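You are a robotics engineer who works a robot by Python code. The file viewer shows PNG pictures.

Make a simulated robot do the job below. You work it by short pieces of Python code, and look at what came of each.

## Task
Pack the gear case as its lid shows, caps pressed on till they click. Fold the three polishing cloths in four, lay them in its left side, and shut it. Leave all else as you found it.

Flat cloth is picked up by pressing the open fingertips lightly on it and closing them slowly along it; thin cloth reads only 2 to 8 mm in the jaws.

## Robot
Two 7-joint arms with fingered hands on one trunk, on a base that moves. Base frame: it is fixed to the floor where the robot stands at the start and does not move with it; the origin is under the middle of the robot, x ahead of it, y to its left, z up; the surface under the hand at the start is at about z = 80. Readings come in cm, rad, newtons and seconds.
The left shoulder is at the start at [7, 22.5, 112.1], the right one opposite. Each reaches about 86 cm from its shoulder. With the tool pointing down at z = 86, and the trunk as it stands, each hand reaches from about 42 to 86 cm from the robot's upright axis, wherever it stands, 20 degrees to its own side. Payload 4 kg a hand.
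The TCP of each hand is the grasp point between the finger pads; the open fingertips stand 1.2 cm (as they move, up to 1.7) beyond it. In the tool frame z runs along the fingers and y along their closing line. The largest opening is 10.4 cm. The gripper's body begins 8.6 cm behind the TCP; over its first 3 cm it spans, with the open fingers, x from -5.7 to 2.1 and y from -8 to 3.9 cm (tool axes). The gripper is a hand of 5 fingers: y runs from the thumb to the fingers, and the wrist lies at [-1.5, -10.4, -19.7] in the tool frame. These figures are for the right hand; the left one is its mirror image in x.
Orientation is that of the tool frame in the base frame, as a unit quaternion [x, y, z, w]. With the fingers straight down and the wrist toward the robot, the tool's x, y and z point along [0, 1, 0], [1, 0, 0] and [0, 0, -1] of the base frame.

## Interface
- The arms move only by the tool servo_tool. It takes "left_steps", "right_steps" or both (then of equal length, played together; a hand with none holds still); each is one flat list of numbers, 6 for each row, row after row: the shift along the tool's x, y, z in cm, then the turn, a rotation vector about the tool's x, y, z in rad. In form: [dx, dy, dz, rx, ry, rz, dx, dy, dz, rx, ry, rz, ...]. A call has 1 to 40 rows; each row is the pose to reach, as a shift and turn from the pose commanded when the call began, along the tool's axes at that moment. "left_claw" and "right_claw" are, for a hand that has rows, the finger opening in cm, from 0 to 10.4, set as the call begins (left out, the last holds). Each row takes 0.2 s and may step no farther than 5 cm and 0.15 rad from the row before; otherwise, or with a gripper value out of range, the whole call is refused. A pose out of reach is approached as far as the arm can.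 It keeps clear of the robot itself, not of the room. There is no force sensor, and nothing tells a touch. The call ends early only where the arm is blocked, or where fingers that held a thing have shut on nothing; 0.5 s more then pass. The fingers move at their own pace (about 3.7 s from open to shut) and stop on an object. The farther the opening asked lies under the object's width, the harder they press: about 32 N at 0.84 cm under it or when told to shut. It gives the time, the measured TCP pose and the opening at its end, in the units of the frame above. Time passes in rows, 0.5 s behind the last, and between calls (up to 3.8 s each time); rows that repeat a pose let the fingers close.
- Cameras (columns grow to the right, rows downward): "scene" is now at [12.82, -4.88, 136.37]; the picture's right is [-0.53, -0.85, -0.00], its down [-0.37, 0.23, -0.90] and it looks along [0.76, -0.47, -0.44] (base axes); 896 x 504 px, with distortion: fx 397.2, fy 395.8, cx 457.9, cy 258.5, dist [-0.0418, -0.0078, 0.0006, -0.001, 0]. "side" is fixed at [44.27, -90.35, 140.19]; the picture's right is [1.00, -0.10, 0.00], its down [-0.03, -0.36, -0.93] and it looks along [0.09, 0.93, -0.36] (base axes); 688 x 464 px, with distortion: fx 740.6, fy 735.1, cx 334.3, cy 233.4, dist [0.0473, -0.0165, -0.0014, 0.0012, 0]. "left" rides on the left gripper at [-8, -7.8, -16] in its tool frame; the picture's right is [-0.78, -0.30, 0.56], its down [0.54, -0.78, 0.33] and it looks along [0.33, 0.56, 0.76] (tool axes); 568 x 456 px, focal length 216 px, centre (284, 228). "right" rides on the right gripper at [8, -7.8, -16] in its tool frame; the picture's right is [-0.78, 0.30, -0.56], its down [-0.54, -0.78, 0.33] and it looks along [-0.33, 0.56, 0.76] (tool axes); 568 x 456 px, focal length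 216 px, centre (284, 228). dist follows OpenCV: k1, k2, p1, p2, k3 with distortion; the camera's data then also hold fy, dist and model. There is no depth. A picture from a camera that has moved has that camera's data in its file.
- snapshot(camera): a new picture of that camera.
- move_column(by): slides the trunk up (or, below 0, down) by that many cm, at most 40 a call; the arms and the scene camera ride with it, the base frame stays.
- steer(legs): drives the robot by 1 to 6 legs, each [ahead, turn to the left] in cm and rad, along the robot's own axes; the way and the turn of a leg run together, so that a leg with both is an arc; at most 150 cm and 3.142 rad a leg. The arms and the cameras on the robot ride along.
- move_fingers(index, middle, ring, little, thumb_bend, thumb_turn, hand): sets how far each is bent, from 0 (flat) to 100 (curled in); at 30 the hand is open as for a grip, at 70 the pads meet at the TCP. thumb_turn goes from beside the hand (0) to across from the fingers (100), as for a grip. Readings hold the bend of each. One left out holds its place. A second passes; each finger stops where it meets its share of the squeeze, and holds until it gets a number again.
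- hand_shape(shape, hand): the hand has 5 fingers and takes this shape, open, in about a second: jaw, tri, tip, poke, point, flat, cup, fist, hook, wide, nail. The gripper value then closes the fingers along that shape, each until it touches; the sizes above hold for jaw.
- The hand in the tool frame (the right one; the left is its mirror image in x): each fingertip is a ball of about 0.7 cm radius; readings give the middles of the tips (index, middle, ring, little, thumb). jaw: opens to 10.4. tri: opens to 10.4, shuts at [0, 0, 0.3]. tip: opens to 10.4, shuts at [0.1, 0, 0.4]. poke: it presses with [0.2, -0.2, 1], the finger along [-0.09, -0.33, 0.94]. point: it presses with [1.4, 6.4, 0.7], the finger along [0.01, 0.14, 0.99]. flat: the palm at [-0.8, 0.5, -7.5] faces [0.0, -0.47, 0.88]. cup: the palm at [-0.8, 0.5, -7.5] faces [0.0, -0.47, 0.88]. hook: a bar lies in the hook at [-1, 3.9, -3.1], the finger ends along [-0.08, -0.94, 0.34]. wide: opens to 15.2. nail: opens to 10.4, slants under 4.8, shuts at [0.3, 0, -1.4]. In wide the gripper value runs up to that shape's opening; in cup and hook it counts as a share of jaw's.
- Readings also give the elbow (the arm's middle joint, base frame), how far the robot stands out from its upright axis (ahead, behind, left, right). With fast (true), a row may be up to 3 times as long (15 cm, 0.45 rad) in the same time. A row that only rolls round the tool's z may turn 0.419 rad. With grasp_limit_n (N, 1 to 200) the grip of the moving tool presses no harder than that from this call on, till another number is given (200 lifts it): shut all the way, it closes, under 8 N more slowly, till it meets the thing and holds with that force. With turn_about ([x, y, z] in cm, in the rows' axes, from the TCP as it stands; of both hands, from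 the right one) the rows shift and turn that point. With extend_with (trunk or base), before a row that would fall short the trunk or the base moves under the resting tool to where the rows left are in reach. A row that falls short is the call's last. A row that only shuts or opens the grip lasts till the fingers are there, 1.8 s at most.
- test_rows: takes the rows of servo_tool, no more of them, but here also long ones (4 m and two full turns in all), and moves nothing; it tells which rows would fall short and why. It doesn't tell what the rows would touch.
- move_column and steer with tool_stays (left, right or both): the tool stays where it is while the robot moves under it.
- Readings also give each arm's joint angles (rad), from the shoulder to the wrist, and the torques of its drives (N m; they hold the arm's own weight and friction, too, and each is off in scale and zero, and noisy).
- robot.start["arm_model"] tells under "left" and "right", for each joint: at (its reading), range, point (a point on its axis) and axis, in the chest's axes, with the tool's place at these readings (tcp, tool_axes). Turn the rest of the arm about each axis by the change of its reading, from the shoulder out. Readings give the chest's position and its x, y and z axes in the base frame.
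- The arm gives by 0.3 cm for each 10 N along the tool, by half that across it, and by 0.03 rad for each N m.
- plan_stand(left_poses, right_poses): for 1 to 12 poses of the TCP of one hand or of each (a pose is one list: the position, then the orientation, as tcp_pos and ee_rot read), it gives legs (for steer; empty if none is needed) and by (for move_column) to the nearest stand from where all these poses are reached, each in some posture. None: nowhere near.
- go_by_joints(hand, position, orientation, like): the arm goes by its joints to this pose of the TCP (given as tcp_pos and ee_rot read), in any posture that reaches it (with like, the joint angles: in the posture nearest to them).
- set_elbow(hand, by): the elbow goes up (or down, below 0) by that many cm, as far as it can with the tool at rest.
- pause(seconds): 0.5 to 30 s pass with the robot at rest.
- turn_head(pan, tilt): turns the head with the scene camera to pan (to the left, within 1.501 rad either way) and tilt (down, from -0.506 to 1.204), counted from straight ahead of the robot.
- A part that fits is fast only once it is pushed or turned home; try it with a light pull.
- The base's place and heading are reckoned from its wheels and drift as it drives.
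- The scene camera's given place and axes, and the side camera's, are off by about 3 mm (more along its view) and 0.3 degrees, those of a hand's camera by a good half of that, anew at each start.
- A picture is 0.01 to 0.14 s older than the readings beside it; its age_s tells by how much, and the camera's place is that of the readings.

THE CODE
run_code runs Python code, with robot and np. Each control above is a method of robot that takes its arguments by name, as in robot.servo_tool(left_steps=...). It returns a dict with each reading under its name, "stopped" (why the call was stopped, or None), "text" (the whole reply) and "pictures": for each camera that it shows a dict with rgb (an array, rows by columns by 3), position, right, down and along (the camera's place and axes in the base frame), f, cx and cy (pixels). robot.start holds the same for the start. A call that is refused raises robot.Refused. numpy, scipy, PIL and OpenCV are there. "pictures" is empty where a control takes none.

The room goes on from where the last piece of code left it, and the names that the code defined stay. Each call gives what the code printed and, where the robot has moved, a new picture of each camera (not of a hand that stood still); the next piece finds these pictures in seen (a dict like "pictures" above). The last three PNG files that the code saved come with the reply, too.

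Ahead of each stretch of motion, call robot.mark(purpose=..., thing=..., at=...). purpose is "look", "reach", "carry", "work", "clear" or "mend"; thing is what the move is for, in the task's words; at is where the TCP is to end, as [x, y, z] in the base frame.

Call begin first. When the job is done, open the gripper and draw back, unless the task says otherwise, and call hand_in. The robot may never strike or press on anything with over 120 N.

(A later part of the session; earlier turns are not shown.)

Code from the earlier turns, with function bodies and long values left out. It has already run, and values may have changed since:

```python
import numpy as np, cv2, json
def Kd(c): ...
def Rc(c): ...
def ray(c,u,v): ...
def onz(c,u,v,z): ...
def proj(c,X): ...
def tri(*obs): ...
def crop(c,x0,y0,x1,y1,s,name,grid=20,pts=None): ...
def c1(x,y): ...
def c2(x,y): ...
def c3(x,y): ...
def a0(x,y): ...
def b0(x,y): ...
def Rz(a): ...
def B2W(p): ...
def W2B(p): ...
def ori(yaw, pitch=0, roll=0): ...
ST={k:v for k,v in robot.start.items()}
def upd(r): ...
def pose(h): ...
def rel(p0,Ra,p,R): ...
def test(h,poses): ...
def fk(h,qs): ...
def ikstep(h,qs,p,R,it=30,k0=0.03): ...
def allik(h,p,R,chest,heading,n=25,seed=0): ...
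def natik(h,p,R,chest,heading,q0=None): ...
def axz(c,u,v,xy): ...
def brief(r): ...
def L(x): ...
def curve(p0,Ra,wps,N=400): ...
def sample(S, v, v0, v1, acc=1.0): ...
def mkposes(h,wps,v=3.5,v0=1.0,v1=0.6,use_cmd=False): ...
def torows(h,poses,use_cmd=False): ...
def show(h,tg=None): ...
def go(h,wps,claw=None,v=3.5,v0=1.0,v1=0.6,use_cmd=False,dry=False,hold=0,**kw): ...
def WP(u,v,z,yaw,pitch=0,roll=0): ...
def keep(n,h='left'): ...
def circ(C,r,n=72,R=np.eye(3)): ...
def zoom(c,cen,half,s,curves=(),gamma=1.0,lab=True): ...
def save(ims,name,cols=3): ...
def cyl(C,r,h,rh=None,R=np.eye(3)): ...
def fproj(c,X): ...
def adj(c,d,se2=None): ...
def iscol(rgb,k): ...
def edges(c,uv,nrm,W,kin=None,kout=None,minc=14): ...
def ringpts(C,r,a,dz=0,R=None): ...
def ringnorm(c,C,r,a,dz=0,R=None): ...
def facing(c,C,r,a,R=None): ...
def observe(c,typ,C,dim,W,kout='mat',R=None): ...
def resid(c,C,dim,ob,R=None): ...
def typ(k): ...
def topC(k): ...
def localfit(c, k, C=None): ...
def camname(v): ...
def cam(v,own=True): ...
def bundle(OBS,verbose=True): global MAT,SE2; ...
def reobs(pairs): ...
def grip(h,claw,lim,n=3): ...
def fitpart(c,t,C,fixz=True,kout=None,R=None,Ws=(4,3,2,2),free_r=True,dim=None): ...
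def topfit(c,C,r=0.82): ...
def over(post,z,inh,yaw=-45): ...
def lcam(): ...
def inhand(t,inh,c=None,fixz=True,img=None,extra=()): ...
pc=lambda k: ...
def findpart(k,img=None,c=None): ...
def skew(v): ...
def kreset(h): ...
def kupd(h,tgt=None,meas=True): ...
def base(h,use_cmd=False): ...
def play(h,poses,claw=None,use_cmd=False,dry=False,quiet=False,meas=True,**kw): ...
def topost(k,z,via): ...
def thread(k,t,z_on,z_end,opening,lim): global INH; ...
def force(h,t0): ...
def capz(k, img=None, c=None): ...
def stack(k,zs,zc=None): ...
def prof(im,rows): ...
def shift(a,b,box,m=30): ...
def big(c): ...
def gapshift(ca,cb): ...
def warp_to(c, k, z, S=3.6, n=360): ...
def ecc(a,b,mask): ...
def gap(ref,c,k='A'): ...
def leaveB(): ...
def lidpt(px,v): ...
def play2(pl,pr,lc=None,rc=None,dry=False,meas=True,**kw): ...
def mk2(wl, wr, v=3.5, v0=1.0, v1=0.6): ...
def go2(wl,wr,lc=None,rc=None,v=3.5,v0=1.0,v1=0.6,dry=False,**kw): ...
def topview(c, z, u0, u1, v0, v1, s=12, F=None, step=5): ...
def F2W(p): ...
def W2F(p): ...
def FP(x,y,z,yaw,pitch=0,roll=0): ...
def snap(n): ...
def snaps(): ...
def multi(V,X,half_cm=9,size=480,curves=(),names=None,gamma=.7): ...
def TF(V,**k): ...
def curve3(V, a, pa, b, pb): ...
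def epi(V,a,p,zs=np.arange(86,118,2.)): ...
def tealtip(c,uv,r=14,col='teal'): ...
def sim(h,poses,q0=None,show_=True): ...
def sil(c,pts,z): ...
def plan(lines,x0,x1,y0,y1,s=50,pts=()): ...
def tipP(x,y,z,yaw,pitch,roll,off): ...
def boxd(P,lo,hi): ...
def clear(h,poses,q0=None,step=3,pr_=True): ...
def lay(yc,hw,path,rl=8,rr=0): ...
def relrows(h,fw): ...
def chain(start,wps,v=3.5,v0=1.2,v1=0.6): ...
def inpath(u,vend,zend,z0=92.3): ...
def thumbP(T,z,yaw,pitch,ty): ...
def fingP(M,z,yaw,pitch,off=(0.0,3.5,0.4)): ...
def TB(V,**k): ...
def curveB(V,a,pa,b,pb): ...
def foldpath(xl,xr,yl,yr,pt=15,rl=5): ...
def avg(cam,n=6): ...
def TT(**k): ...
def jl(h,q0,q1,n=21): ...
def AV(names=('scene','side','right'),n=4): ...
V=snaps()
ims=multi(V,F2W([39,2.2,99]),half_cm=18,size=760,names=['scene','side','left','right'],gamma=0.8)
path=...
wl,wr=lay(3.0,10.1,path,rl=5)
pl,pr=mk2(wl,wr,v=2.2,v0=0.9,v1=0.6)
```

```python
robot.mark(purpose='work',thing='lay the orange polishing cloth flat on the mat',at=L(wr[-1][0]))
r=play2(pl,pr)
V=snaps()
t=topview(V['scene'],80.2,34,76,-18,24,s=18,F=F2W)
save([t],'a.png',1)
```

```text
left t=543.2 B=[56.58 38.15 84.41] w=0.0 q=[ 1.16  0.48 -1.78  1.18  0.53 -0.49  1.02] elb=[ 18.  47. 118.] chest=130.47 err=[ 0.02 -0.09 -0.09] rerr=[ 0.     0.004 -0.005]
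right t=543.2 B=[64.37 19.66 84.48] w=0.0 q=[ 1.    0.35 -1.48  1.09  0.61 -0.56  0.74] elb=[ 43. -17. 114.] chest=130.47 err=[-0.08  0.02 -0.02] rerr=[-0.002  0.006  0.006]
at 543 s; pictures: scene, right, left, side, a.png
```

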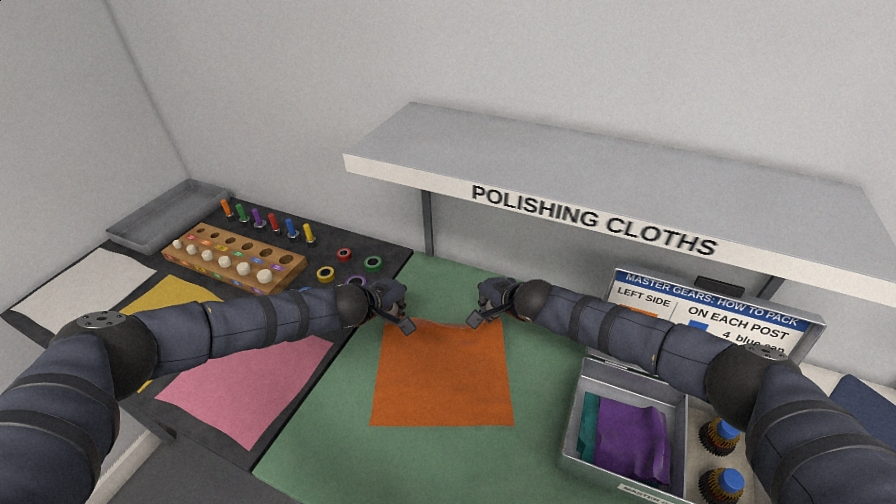

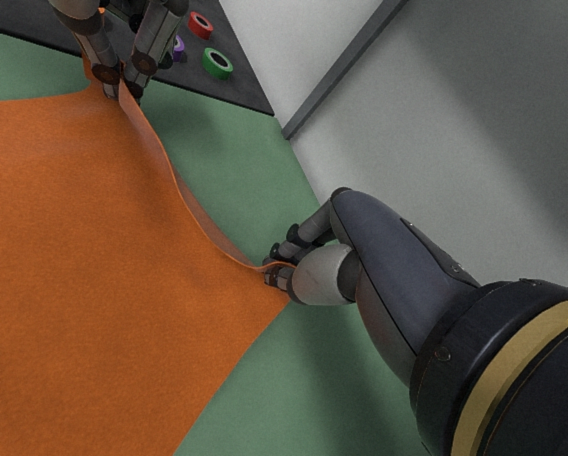

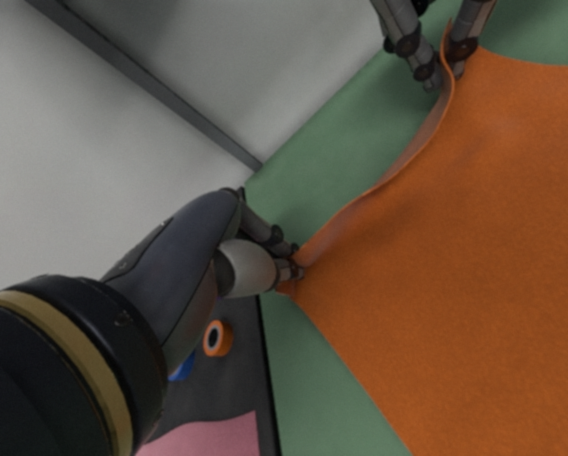

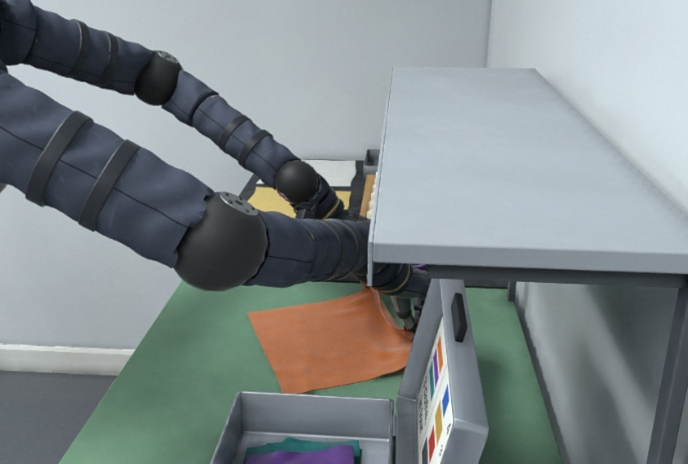

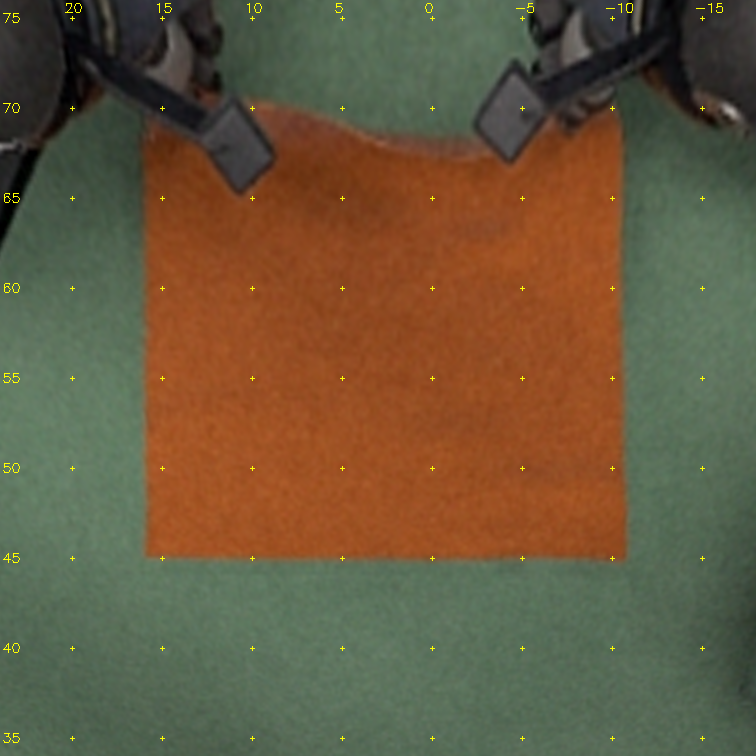

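```python
wl,wr=foldpath(49.2,49.2,13.05,-7.35)
pl,pr=mk2(wl,wr,v=2.0,v0=0.8,v1=0.5)
print(len(pl));clear('left',pl,pr_=False);clear('right',pr,pr_=False)
robot.mark(purpose='work',thing='first fold of the orange polishing cloth',at=L(wr[-1][0]))
r=play2(pl,pr)
V=snaps()
t=topview(V['scene'],80.4,38,66,-16,22,s=22,F=F2W)
a=multi(V,F2W([47,14.5,81.5]),half_cm=7,size=500,names=['left','right','side'],gamma=0.8)
b=multi(V,F2W([47,-9,81.5]),half_cm=7,size=500,names=['left','right','side'],gamma=0.8)
save([t],'a.png',1);save(a+b,'b.png',3)
```

```text
13
left min clearance [17.  31.6]
right min clearance [8.4 8.4]
left t=546.3 B=[40.17 31.26 82.43] w=0.0 q=[ 0.79  0.8  -1.66  1.82 -0.24 -0.8   1.57] elb=[  5.  51. 113.] chest=130.43 err=[-0.02  0.03  0.03] rerr=[ 0.002 -0.004 -0.005]
right t=546.3 B=[48.08 12.49 82.36] w=0.0 q=[ 0.6   0.61 -1.41  1.78 -0.19 -0.92  1.34] elb=[ 37. -28. 107.] chest=130.43 err=[-0.08  0.03 -0.04] rerr=[-0.003  0.003 -0.003]
at 546 s; pictures: scene, right, left, side, a.png, b.png
```

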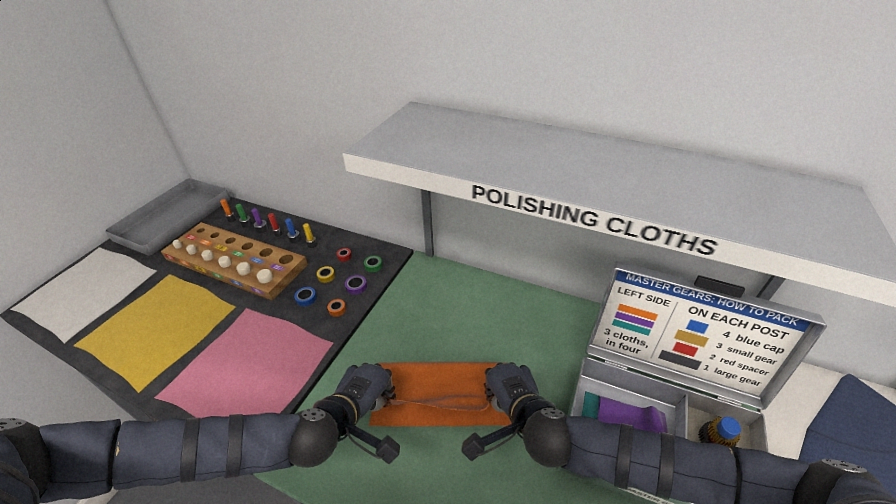

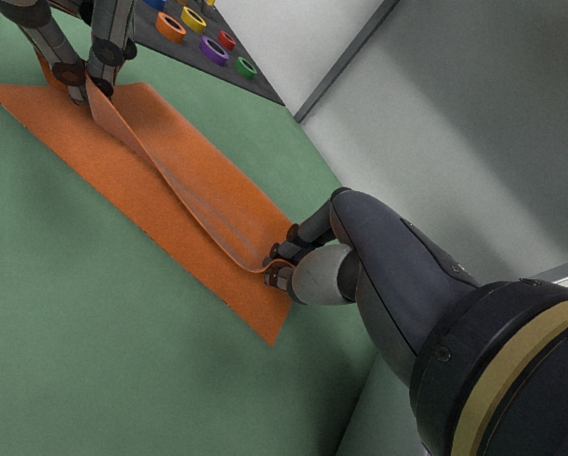

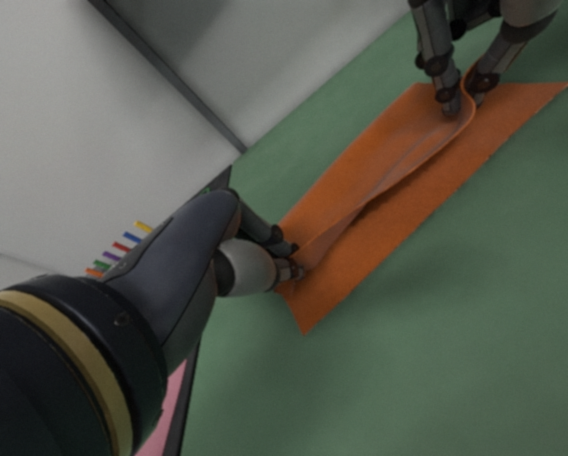

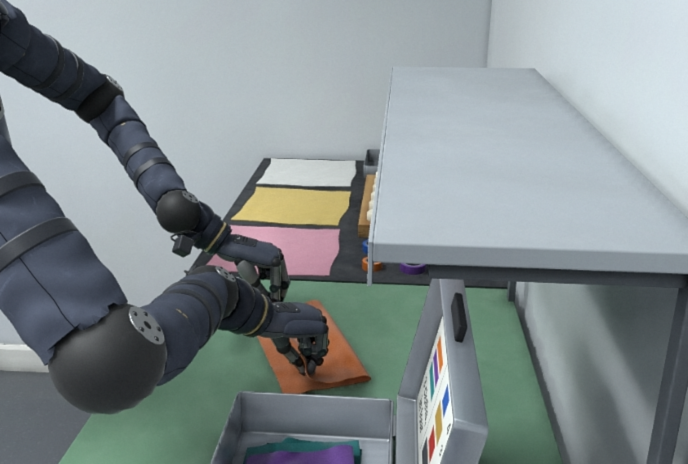

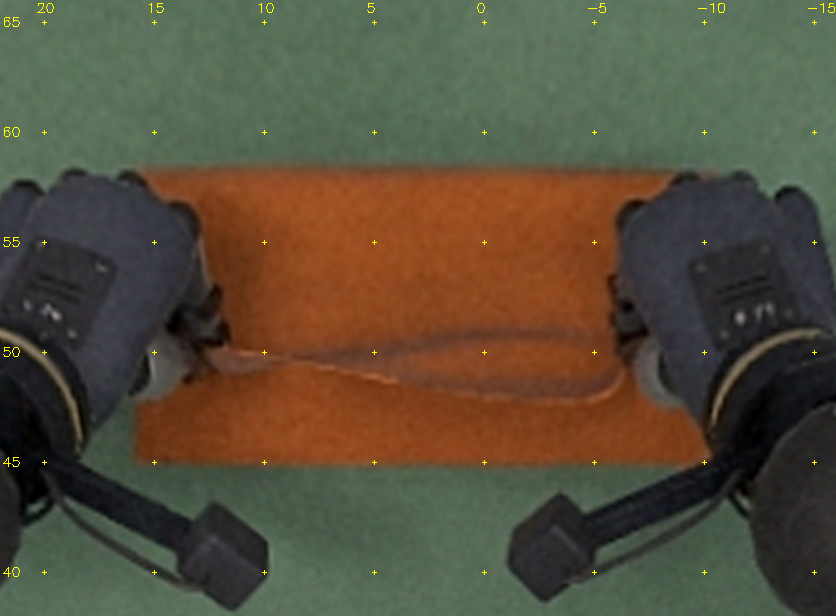

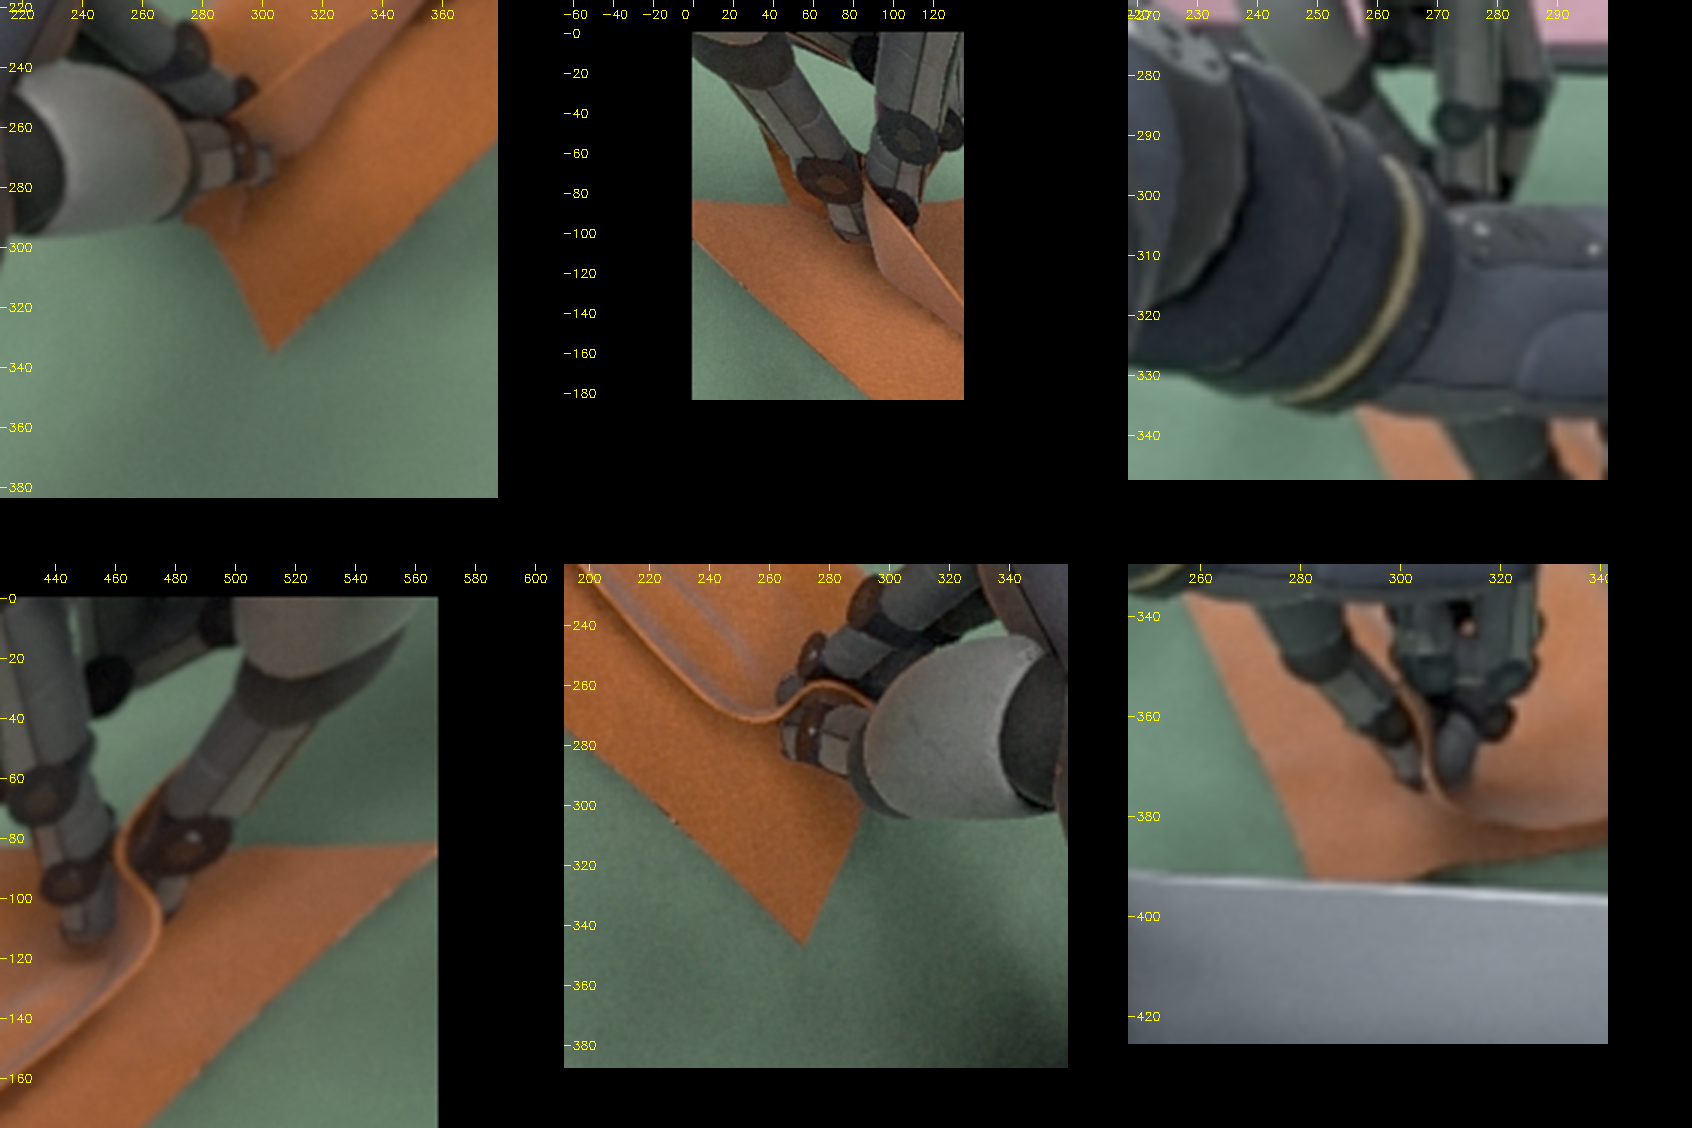

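```python
pl=relrows('left',-0.3);pr=relrows('right',-0.3)
pl=pl+chain(pl[-1],[FP(44,16,89,-22,12),FP(42,24,97,-26,5)],v=3.0,v0=1.2,v1=0.6)
pr=pr+chain(pr[-1],[FP(44.5,-6,89,30,12),FP(49.5,2,91,88,4)],v=3.2,v0=1.2,v1=0.6)
print(len(pl),len(pr));clear('left',pl,pr_=False);clear('right',pr,step=4)
robot.mark(purpose='clear',thing='orange polishing cloth, folded once',at=L(pr[-1][0]))
r=play2(pl,pr,lc=7,rc=7)
V=snaps()
t=topview(V['scene'],80.4,38,66,-16,22,s=22,F=F2W)
save([t],'a.png',1)
```

```text
17 24
left min clearance [27.3 36.4]
0 [49.  -7.3 82.4] [ 0.59  0.62 -1.4   1.78 -0.2  -0.91  1.33] e 0.0 elbB [ 36. -28. 107.] shelf 18.4 lid 13.5
4 [48.1 -7.3 82.8] [ 0.57  0.63 -1.38  1.82 -0.21 -0.94  1.32] e 0.0 elbB [ 36. -29. 107.] shelf 19.0 lid 13.9
8 [46.5 -7.3 84.4] [ 0.54  0.65 -1.37  1.91 -0.21 -0.99  1.3 ] e 0.0 elbB [ 36. -30. 107.] shelf 19.3 lid 15.0
12 [44.6 -5.7 89.4] [ 0.74  0.76 -1.44  2.04  0.16 -0.85  0.97] e 0.0 elbB [ 39. -31. 112.] shelf 14.2 lid 17.9
16 [45.8 -3.3 90.5] [ 1.06  0.72 -1.67  1.91  0.7  -0.57  0.47] e 0.0 elbB [ 44. -28. 118.] shelf 8.7 lid 17.8
20 [48.2  0.4 91. ] [ 1.34  0.51 -1.91  1.63  1.63 -0.44 -0.43] e 0.0 elbB [ 47. -20. 123.] shelf 5.5 lid 14.1
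23 [49.5  2.  91. ] [ 1.26  0.44 -1.76  1.48  1.79 -0.62 -0.74] e 0.0 elbB [ 47. -18. 121.] shelf 5.7 lid 13.2
right min clearance [ 5.5 13.2]
left t=551.5 B=[29.29 38.46 97.  ] w=6.9 q=[ 1.18  1.38 -1.73  2.31  0.51 -0.68  0.96] elb=[ -7.  56. 127.] chest=130.42 err=[ 0.01 -0.04  0.  ] rerr=[-0.001 -0.001  0.003]
right t=551.5 B=[44.8  21.16 90.98] w=6.94 q=[ 1.36  0.41 -1.9   1.48  1.94 -0.53 -0.79] elb=[ 47. -17. 123.] chest=130.42 err=[ 0.02 -0.02 -0.02] rerr=[-0.001  0.004 -0.003]
at 552 s; pictures: scene, right, left, side, a.png
```

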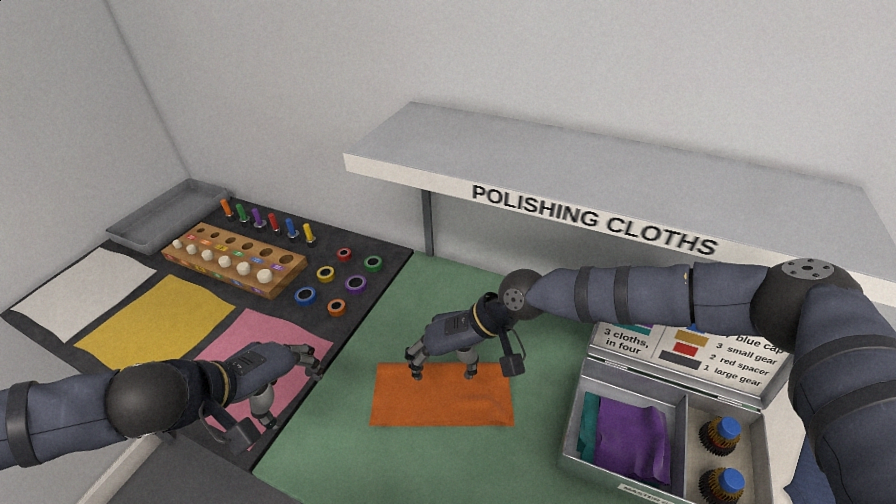

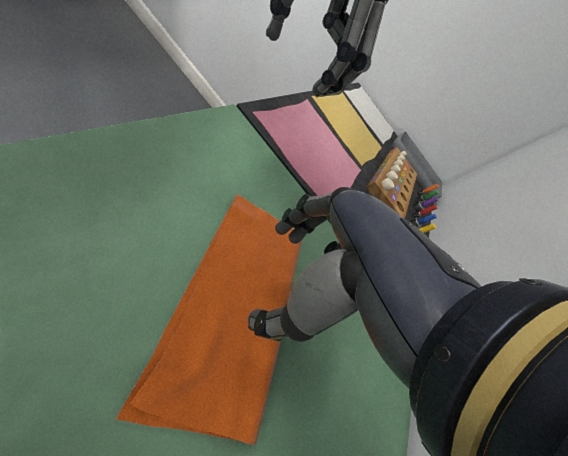

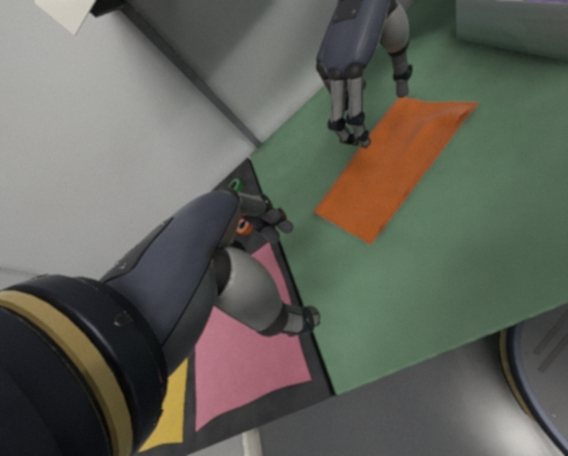

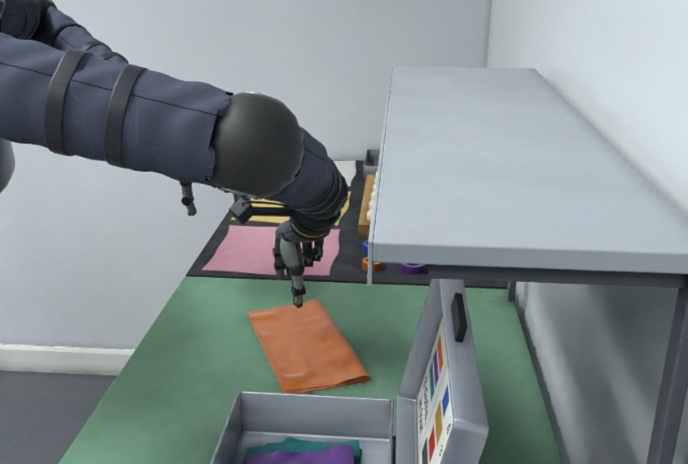

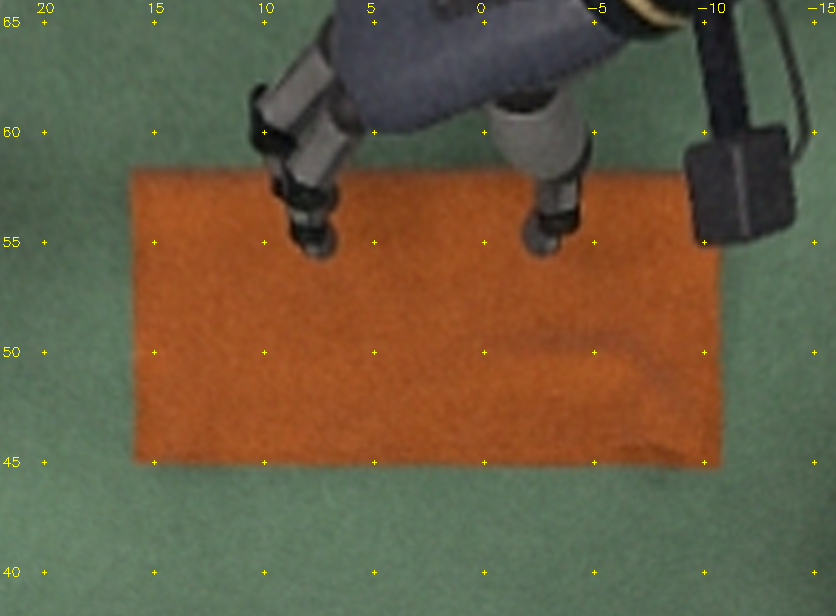

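```python
tips=np.array(ST['right_fingertips']);print(tips[[0,1,4]])
robot.mark(purpose='reach',thing='middle of the folded orange polishing cloth',at=L(F2W([51.4,2.55,81.0])))
ps=mkposes('right',[FP(51.2,2.55,85,90,1.5),FP(51.4,2.55,82.0,90,1)],v=2.0,v0=0.8,v1=0.6)
clear('right',ps,step=3)
r=play('right',ps)
T0=np.array(ST['right_joint torques'])
p,R=pose('right');tips=np.array(ST['right_fingertips']);print([W2F(p+R@t).round(2) for t in tips[[0,1,4]]])
r=play('right',[FP(51.4,2.55,z,90,1) for z in (81.6,81.25,81.0)],meas=False)
force('right',T0)
p,R=pose('right');tips=np.array(ST['right_fingertips']);print(tips[[0,1,4]],[W2F(p+R@t).round(2) for t in tips[[0,1,4]]])
```

```text
[[ 0.9   4.2   0.49]
 [-0.9   4.13  0.39]
 [ 0.03 -4.22  0.36]]
0 [50.   2.2 89.8] [ 1.32  0.39 -1.87  1.43  1.92 -0.56 -0.82] e 0.0 elbB [ 47. -17. 122.] shelf 5.3 lid 12.9
3 [51.3  2.6 84.3] [ 1.16  0.3  -1.78  1.21  1.9  -0.64 -0.97] e 0.0 elbB [ 45. -14. 117.] shelf 7.0 lid 12.2
5 [51.4  2.5 82. ] [ 1.1   0.27 -1.74  1.13  1.87 -0.66 -1.02] e 0.0 elbB [ 44. -14. 115.] shelf 8.4 lid 12.1
right min clearance [ 5.3 12.1]
right t=553.1 B=[46.25 22.42 82.02] w=6.94 q=[ 1.15  0.26 -1.83  1.13  1.99 -0.61 -1.06] elb=[ 45. -13. 117.] chest=130.39 err=[-0.07 -0.01  0.02] rerr=[ 0.001  0.007 -0.003]
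[array([50.44,  6.78, 81.62]), array([52.25,  6.7 , 81.71]), array([51.29, -1.64, 81.57])]
right t=554.2 B=[46.36 22.46 81.27] w=6.94 q=[ 1.13  0.25 -1.82  1.1   1.99 -0.61 -1.08] elb=[ 44. -13. 116.] chest=130.4 err=[0.05 0.03 0.27] rerr=[-0.001  0.004 -0.003]
force on hand [0.5 2.  1.6] dtau [-1.22  1.   -1.5   0.05 -0.35 -0.14 -0.07]
[[ 0.9   4.2   0.49]
 [-0.82  4.1   0.43]
 [-0.02 -4.45  0.3 ]] [array([50.57,  6.77, 80.86]), array([52.29,  6.67, 80.91]), array([51.46, -1.88, 80.89])]
at 554 s; pictures: scene, right, side
```

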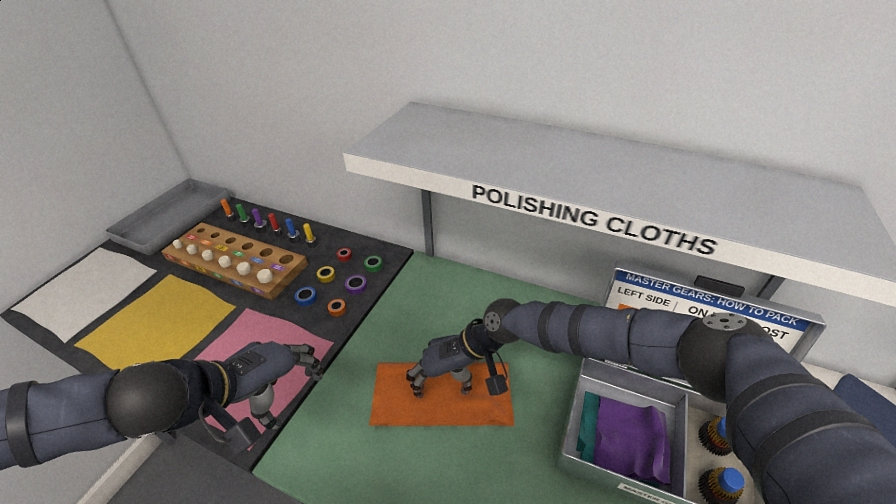

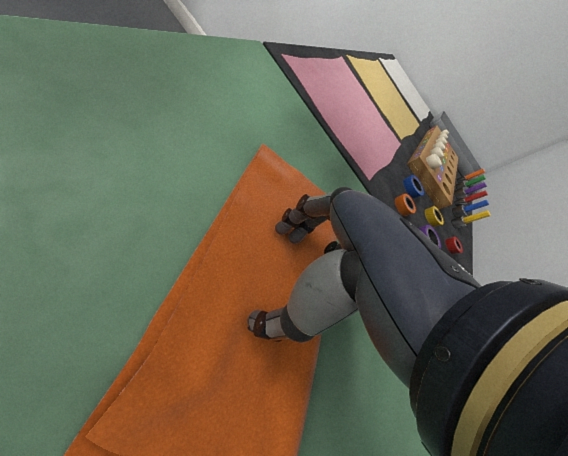

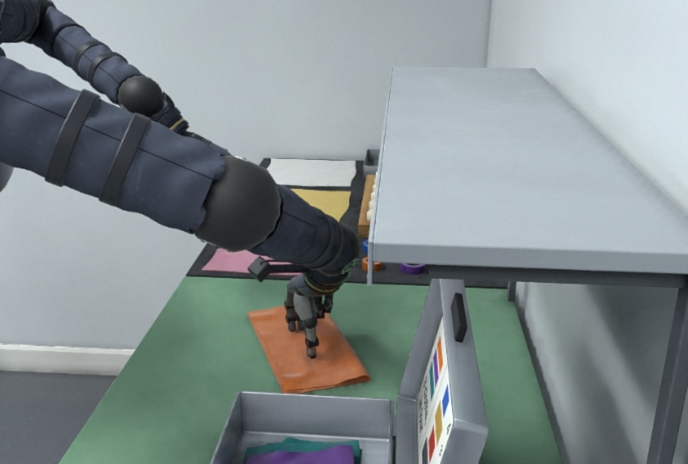

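```python
robot.mark(purpose='work',thing='second fold of the orange polishing cloth',at=L(B2W([49.8,8,94.3])))
r=play('right',[FP(51.4,2.55,81.0,90,1)]*12,0,meas=False,grasp_limit_n=20)
force('right',T0);print(np.array(ST['right_fingertips'])[[0,1,4]])
V=snaps()
t=topview(V['scene'],80.4,38,66,-16,22,s=20,F=F2W)
a=multi(V,F2W([51,2.5,82]),half_cm=10,size=560,names=['left','right','side'],gamma=0.8)
save([t],'a.png',1);save(a,'b.png',3)
```

```text
right t=559.7 B=[46.43 22.54 81.35] w=0.0 q=[ 1.13  0.25 -1.82  1.1   1.98 -0.61 -1.07] elb=[ 44. -13. 116.] chest=130.39 err=[0.11 0.11 0.35] rerr=[ 0.001 -0.002 -0.003]
force on hand [1.3 3.  3.6] dtau [-2.75  1.32 -2.3  -0.11 -0.25 -0.63  0.  ]
[[ 1.07 -0.06  0.32]
 [-0.75  0.09  0.42]
 [-0.08 -1.38  0.27]]
at 560 s; pictures: scene, right, side, a.png, b.png
```

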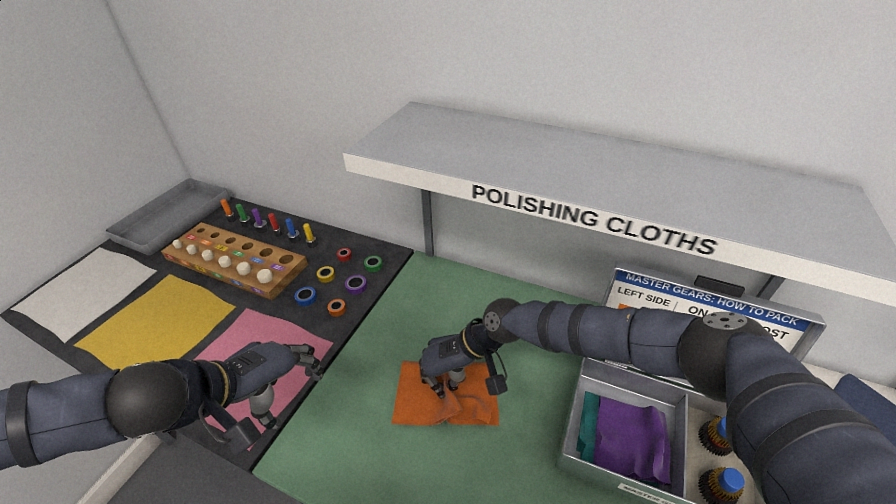

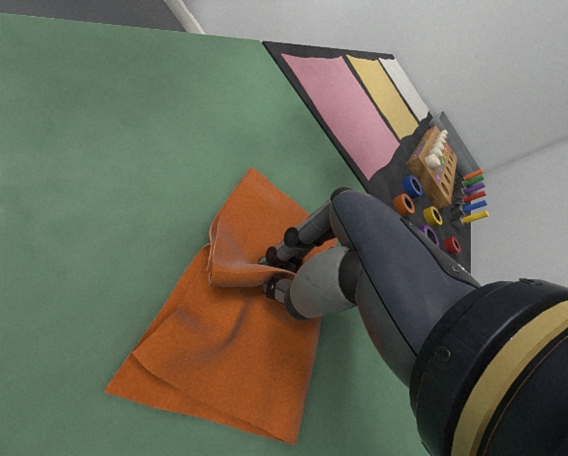

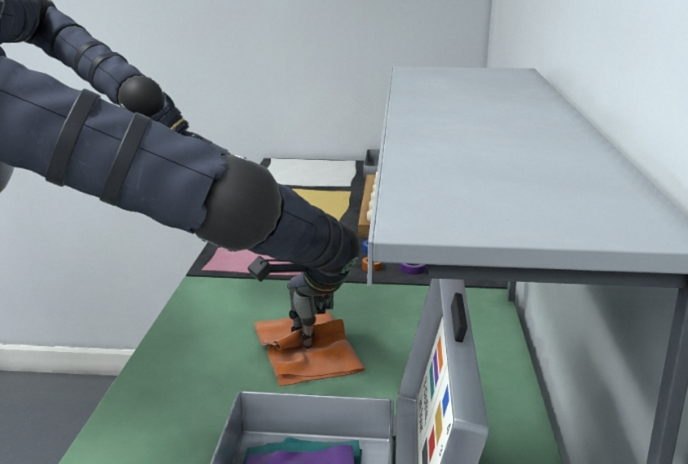

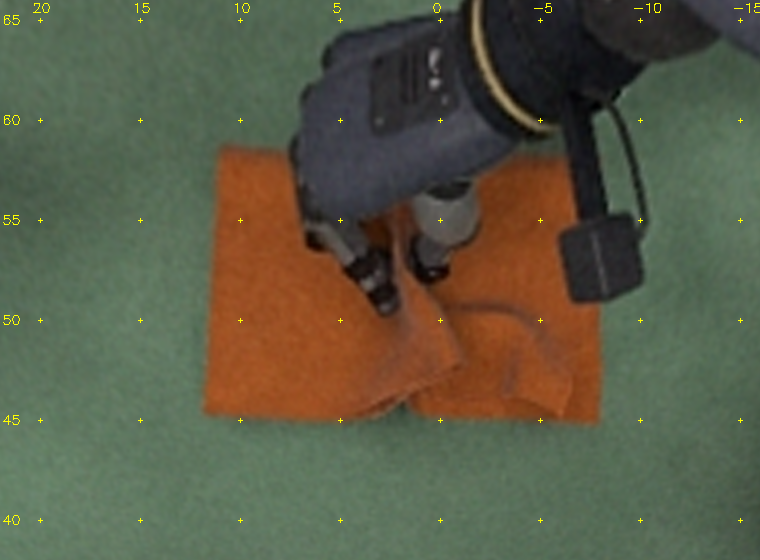

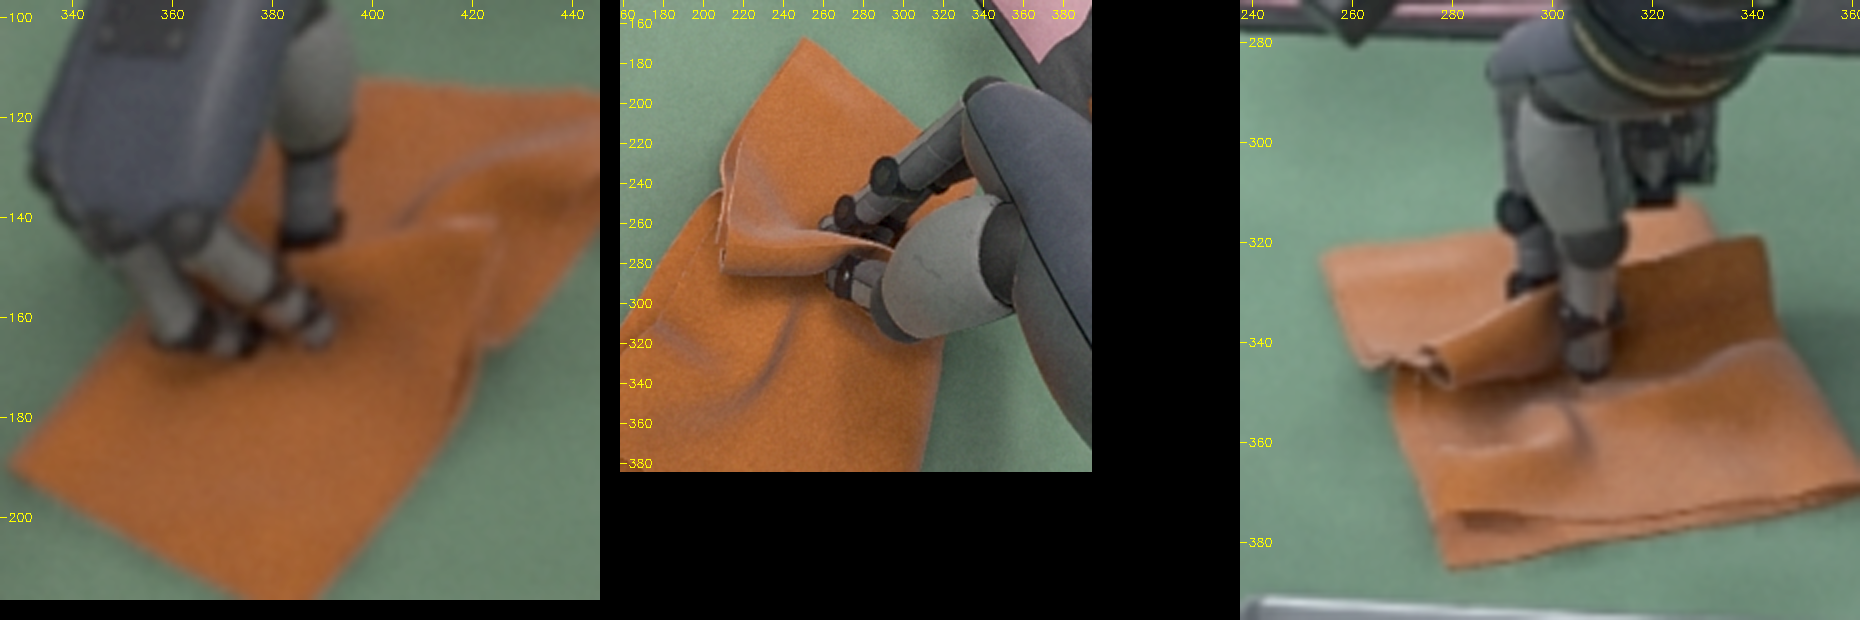

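```python
ps=mkposes('right',[FP(51.4,2.55,85,90,1),FP(51.2,1.0,91.5,87,0.5),WP(49.8,8,94.3,90)],v=1.9,v0=0.6,v1=0.5)
clear('right',ps,step=4)
r=play('right',ps)
```

```text
0 [51.4  2.5 82. ] [ 1.14  0.26 -1.81  1.12  1.95 -0.62 -1.05] e 0.0 elbB [ 45. -13. 116.] shelf 7.9 lid 12.1
4 [51.3  1.9 89.6] [ 1.27  0.37 -1.78  1.36  1.82 -0.67 -0.78] e 0.0 elbB [ 46. -16. 121.] shelf 5.3 lid 12.7
8 [50.8 -1.6 93. ] [ 1.32  0.52 -1.77  1.56  1.66 -0.65 -0.5 ] e 0.0 elbB [ 47. -21. 123.] shelf 4.3 lid 12.9
12 [49.5 -9.3 94.2] [ 1.33  0.76 -1.76  1.76  1.5  -0.63 -0.28] e 0.0 elbB [ 46. -29. 124.] shelf 3.9 lid 11.3
14 [ 49.  -12.1  94.3] [ 1.3   0.84 -1.74  1.81  1.47 -0.63 -0.26] e 0.0 elbB [ 45. -31. 124.] shelf 3.8 lid 10.1
right min clearance [ 3.8 10.1]
right t=563.1 B=[49.79  7.94 94.34] w=0.0 q=[ 1.61  0.77 -2.14  1.82  1.62 -0.39 -0.24] elb=[ 46. -29. 130.] chest=130.3 err=[-0.01 -0.06  0.04] rerr=[ 0.002 -0.002 -0.003]
at 563 s; pictures: scene, right, side
```

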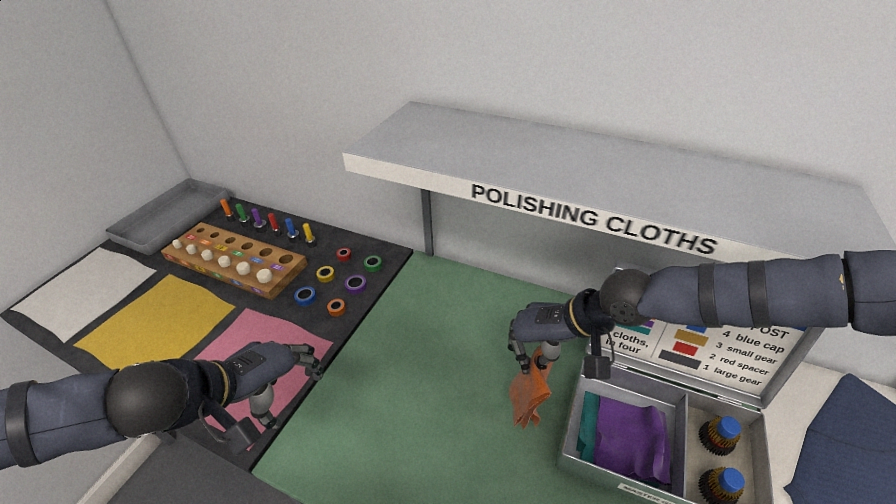

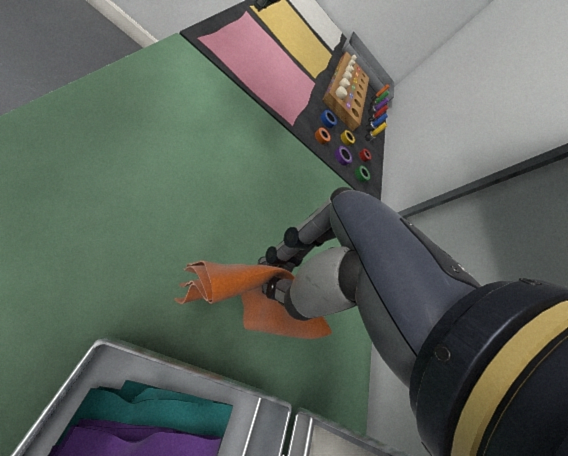

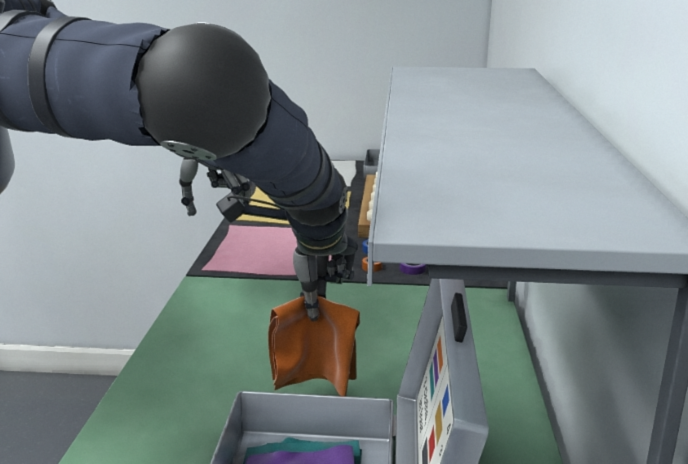

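```python
V=AV(('scene','side','left','right'),2)
ims=multi(V,B2W([49.8,8,90]),half_cm=10,size=720,names=['scene','side','left','right'],gamma=0.75)
save(ims,'a.png',2)
```

```text
at 564 s; pictures: a.png
```

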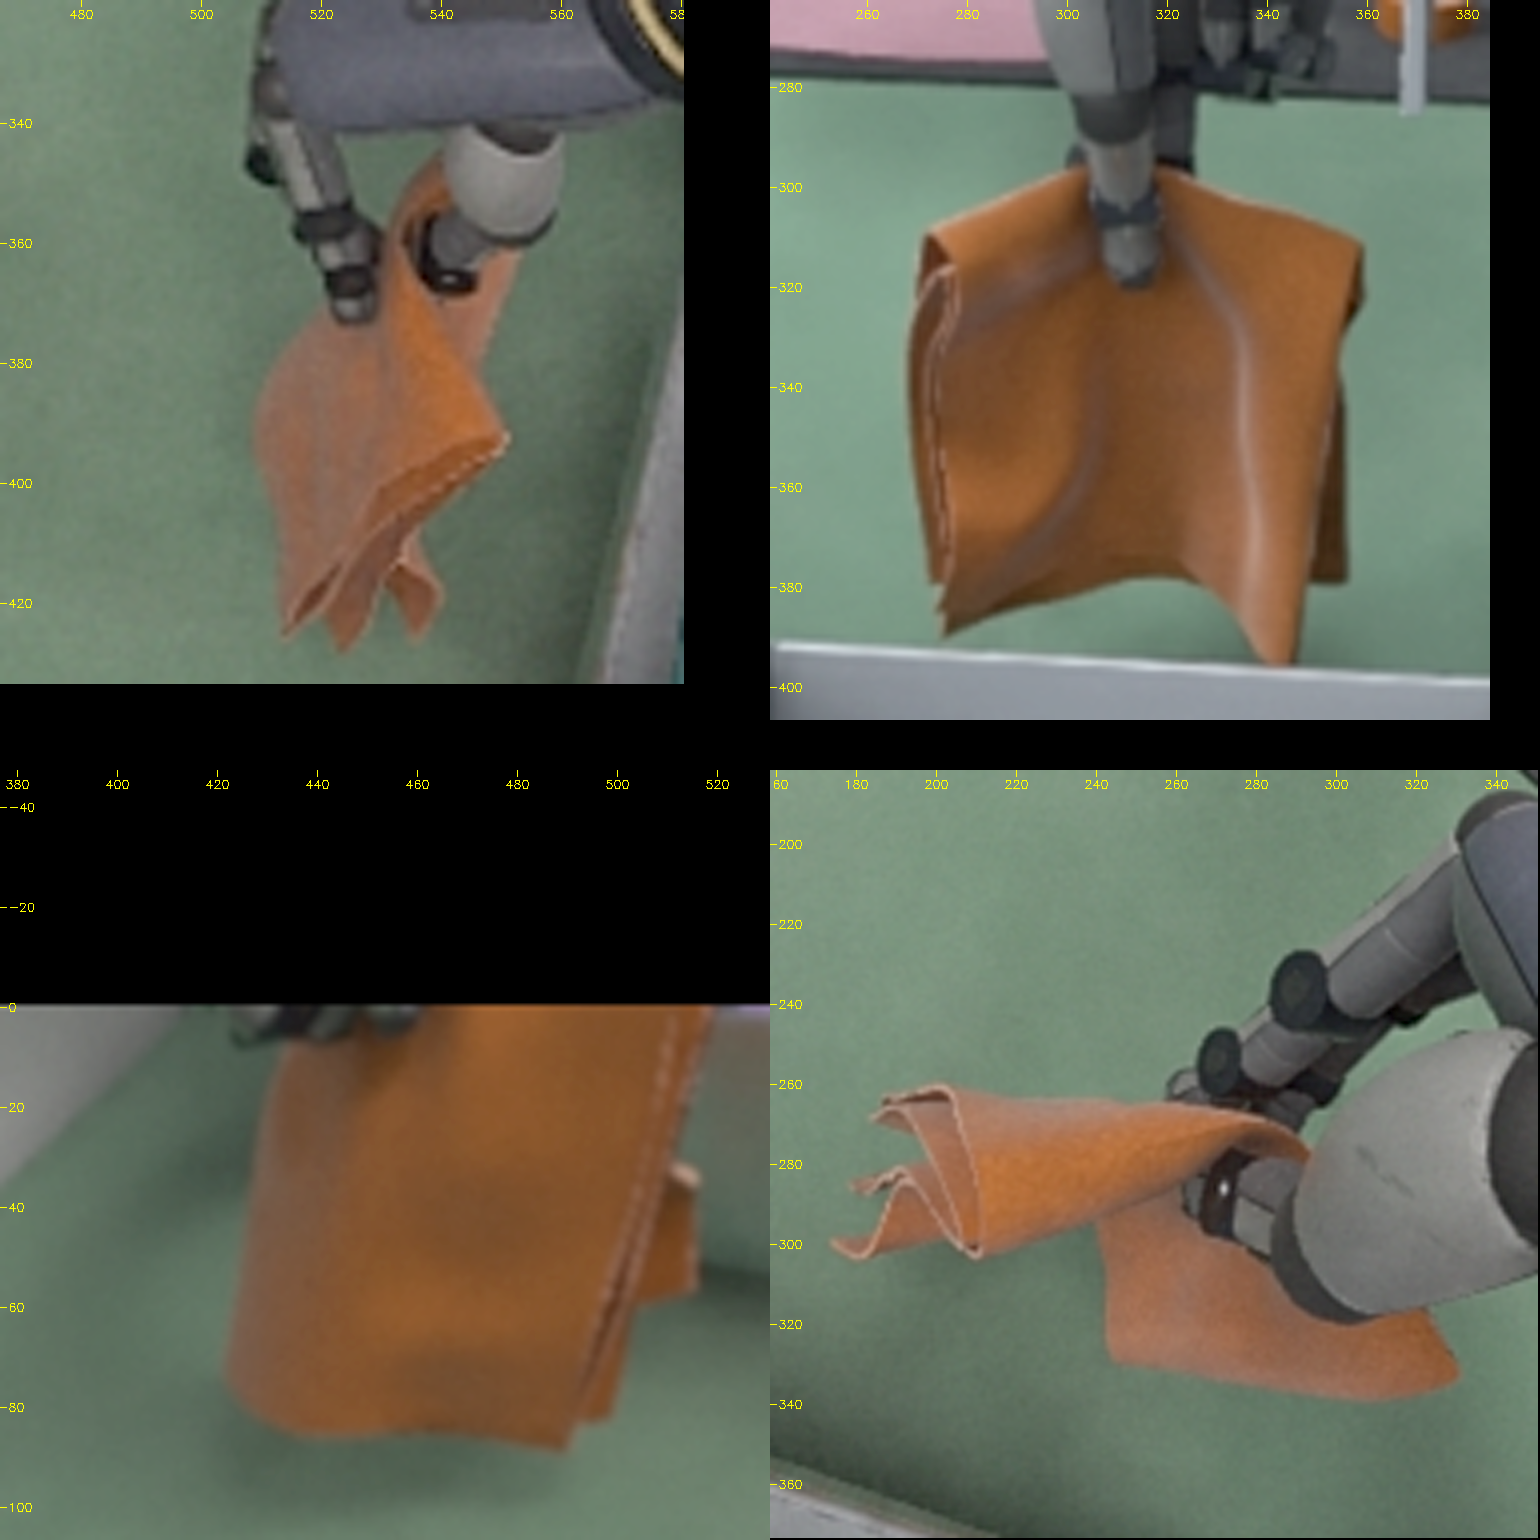

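```python
TB(V,scene=(513.5,425.5),right=(186,264),left=(490.5,88))
TB(V,scene=(513.5,425.5),right=(183,269))
TB(V,scene=(524,428),right=(178,285.5),side=(273.5,387))
TB(V,scene=(536,426),right=(173,300),side=(275.5,389.5))
TB(V,scene=(551,392.5),right=(211,302),side=(272,310))
TB(V,right=(244,329),side=(343,396))
TB(V,right=(330,333),side=(359,312))
TB(V,left=(423,73),side=(356,379))
ps=mkposes('right',inpath(50.5,-13,85.0,z0=92),v=1.9,v0=0.7,v1=0.4)
clear('right',ps,step=3)
```

```text
B [43.87  7.77 83.26] [0.26, 0.18, 0.12]
B [43.85  7.39 83.35] [0.16, 0.16]
B [44.42  5.62 82.79] [0.09, 0.16, 0.09]
B [44.93  3.84 83.68] [0.23, 0.37, 0.18]
B [45.18  3.1  96.12] [0.14, 0.18, 0.08]
B [54.08  4.31 82.69] [0.19, 0.19]
B [56.17  4.96 95.34] [0.08, 0.08]
B [55.75  8.76 82.77] [0.02, 0.02]
0 [ 48.7 -13.2  93.8] [ 1.57  0.8  -2.11  1.81  1.63 -0.41 -0.29] e 0.0 elbB [ 46. -30. 129.] shelf 3.6 lid 9.6
3 [ 47.1 -18.3  92.2] [ 1.45  0.97 -2.01  1.83  1.68 -0.46 -0.5 ] e 0.0 elbB [ 44. -35. 127.] shelf 4.2 lid 8.1
6 [ 44.9 -23.4  91.4] [ 1.32  1.14 -1.89  1.84  1.82 -0.49 -0.78] e 0.0 elbB [ 40. -39. 126.] shelf 5.1 lid 7.2
9 [ 43.  -28.1  88.7] [ 1.11  1.24 -1.75  1.78  2.06 -0.5  -1.15] e 0.0 elbB [ 37. -42. 125.] shelf 7.3 lid 6.6
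12 [ 41.5 -31.4  85.7] [ 0.91  1.27 -1.61  1.68  2.26 -0.52 -1.46] e 0.0 elbB [ 35. -43. 123.] shelf 9.6 lid 5.9
13 [ 41.4 -31.7  85. ] [ 0.87  1.27 -1.58  1.66  2.27 -0.53 -1.48] e 0.0 elbB [ 35. -43. 123.] shelf 10.0 lid 5.7
right min clearance [3.6 5.7]
at 564 s; pictures: none, as the robot has not moved
```

```python
wp=[WP(50,2,92.3,90,0),WP(50,-4,91.4,90,2),WP(50,-8.8,89.2,90,4),WP(50,-12.6,86.8,90,6),WP(50,-14,84.8,90,6)]
ps=mkposes('right',wp,v=1.9,v0=0.7,v1=0.4)
robot.mark(purpose='carry',thing='orange polishing cloth into the left side of the gear case',at=L(wp[-1][0]))
r=play('right',ps)
T0=np.array(ST['right_joint torques'])
V=AV(('scene','side','right'),2)
ims=multi(V,B2W([50,-10,83.5]),half_cm=11,size=590,names=['scene','side','right'],gamma=0.7)
save(ims,'a.png',3)
```

```text
right t=567.4 B=[ 50.01 -14.05  84.78] w=0.0 q=[ 1.02  1.28 -1.79  1.66  2.41 -0.49 -1.61] elb=[ 36. -43. 124.] chest=130.43 err=[ 0.01 -0.05 -0.02] rerr=[-0.002 -0.003  0.003]
at 568 s; pictures: scene, right, side, a.png
```

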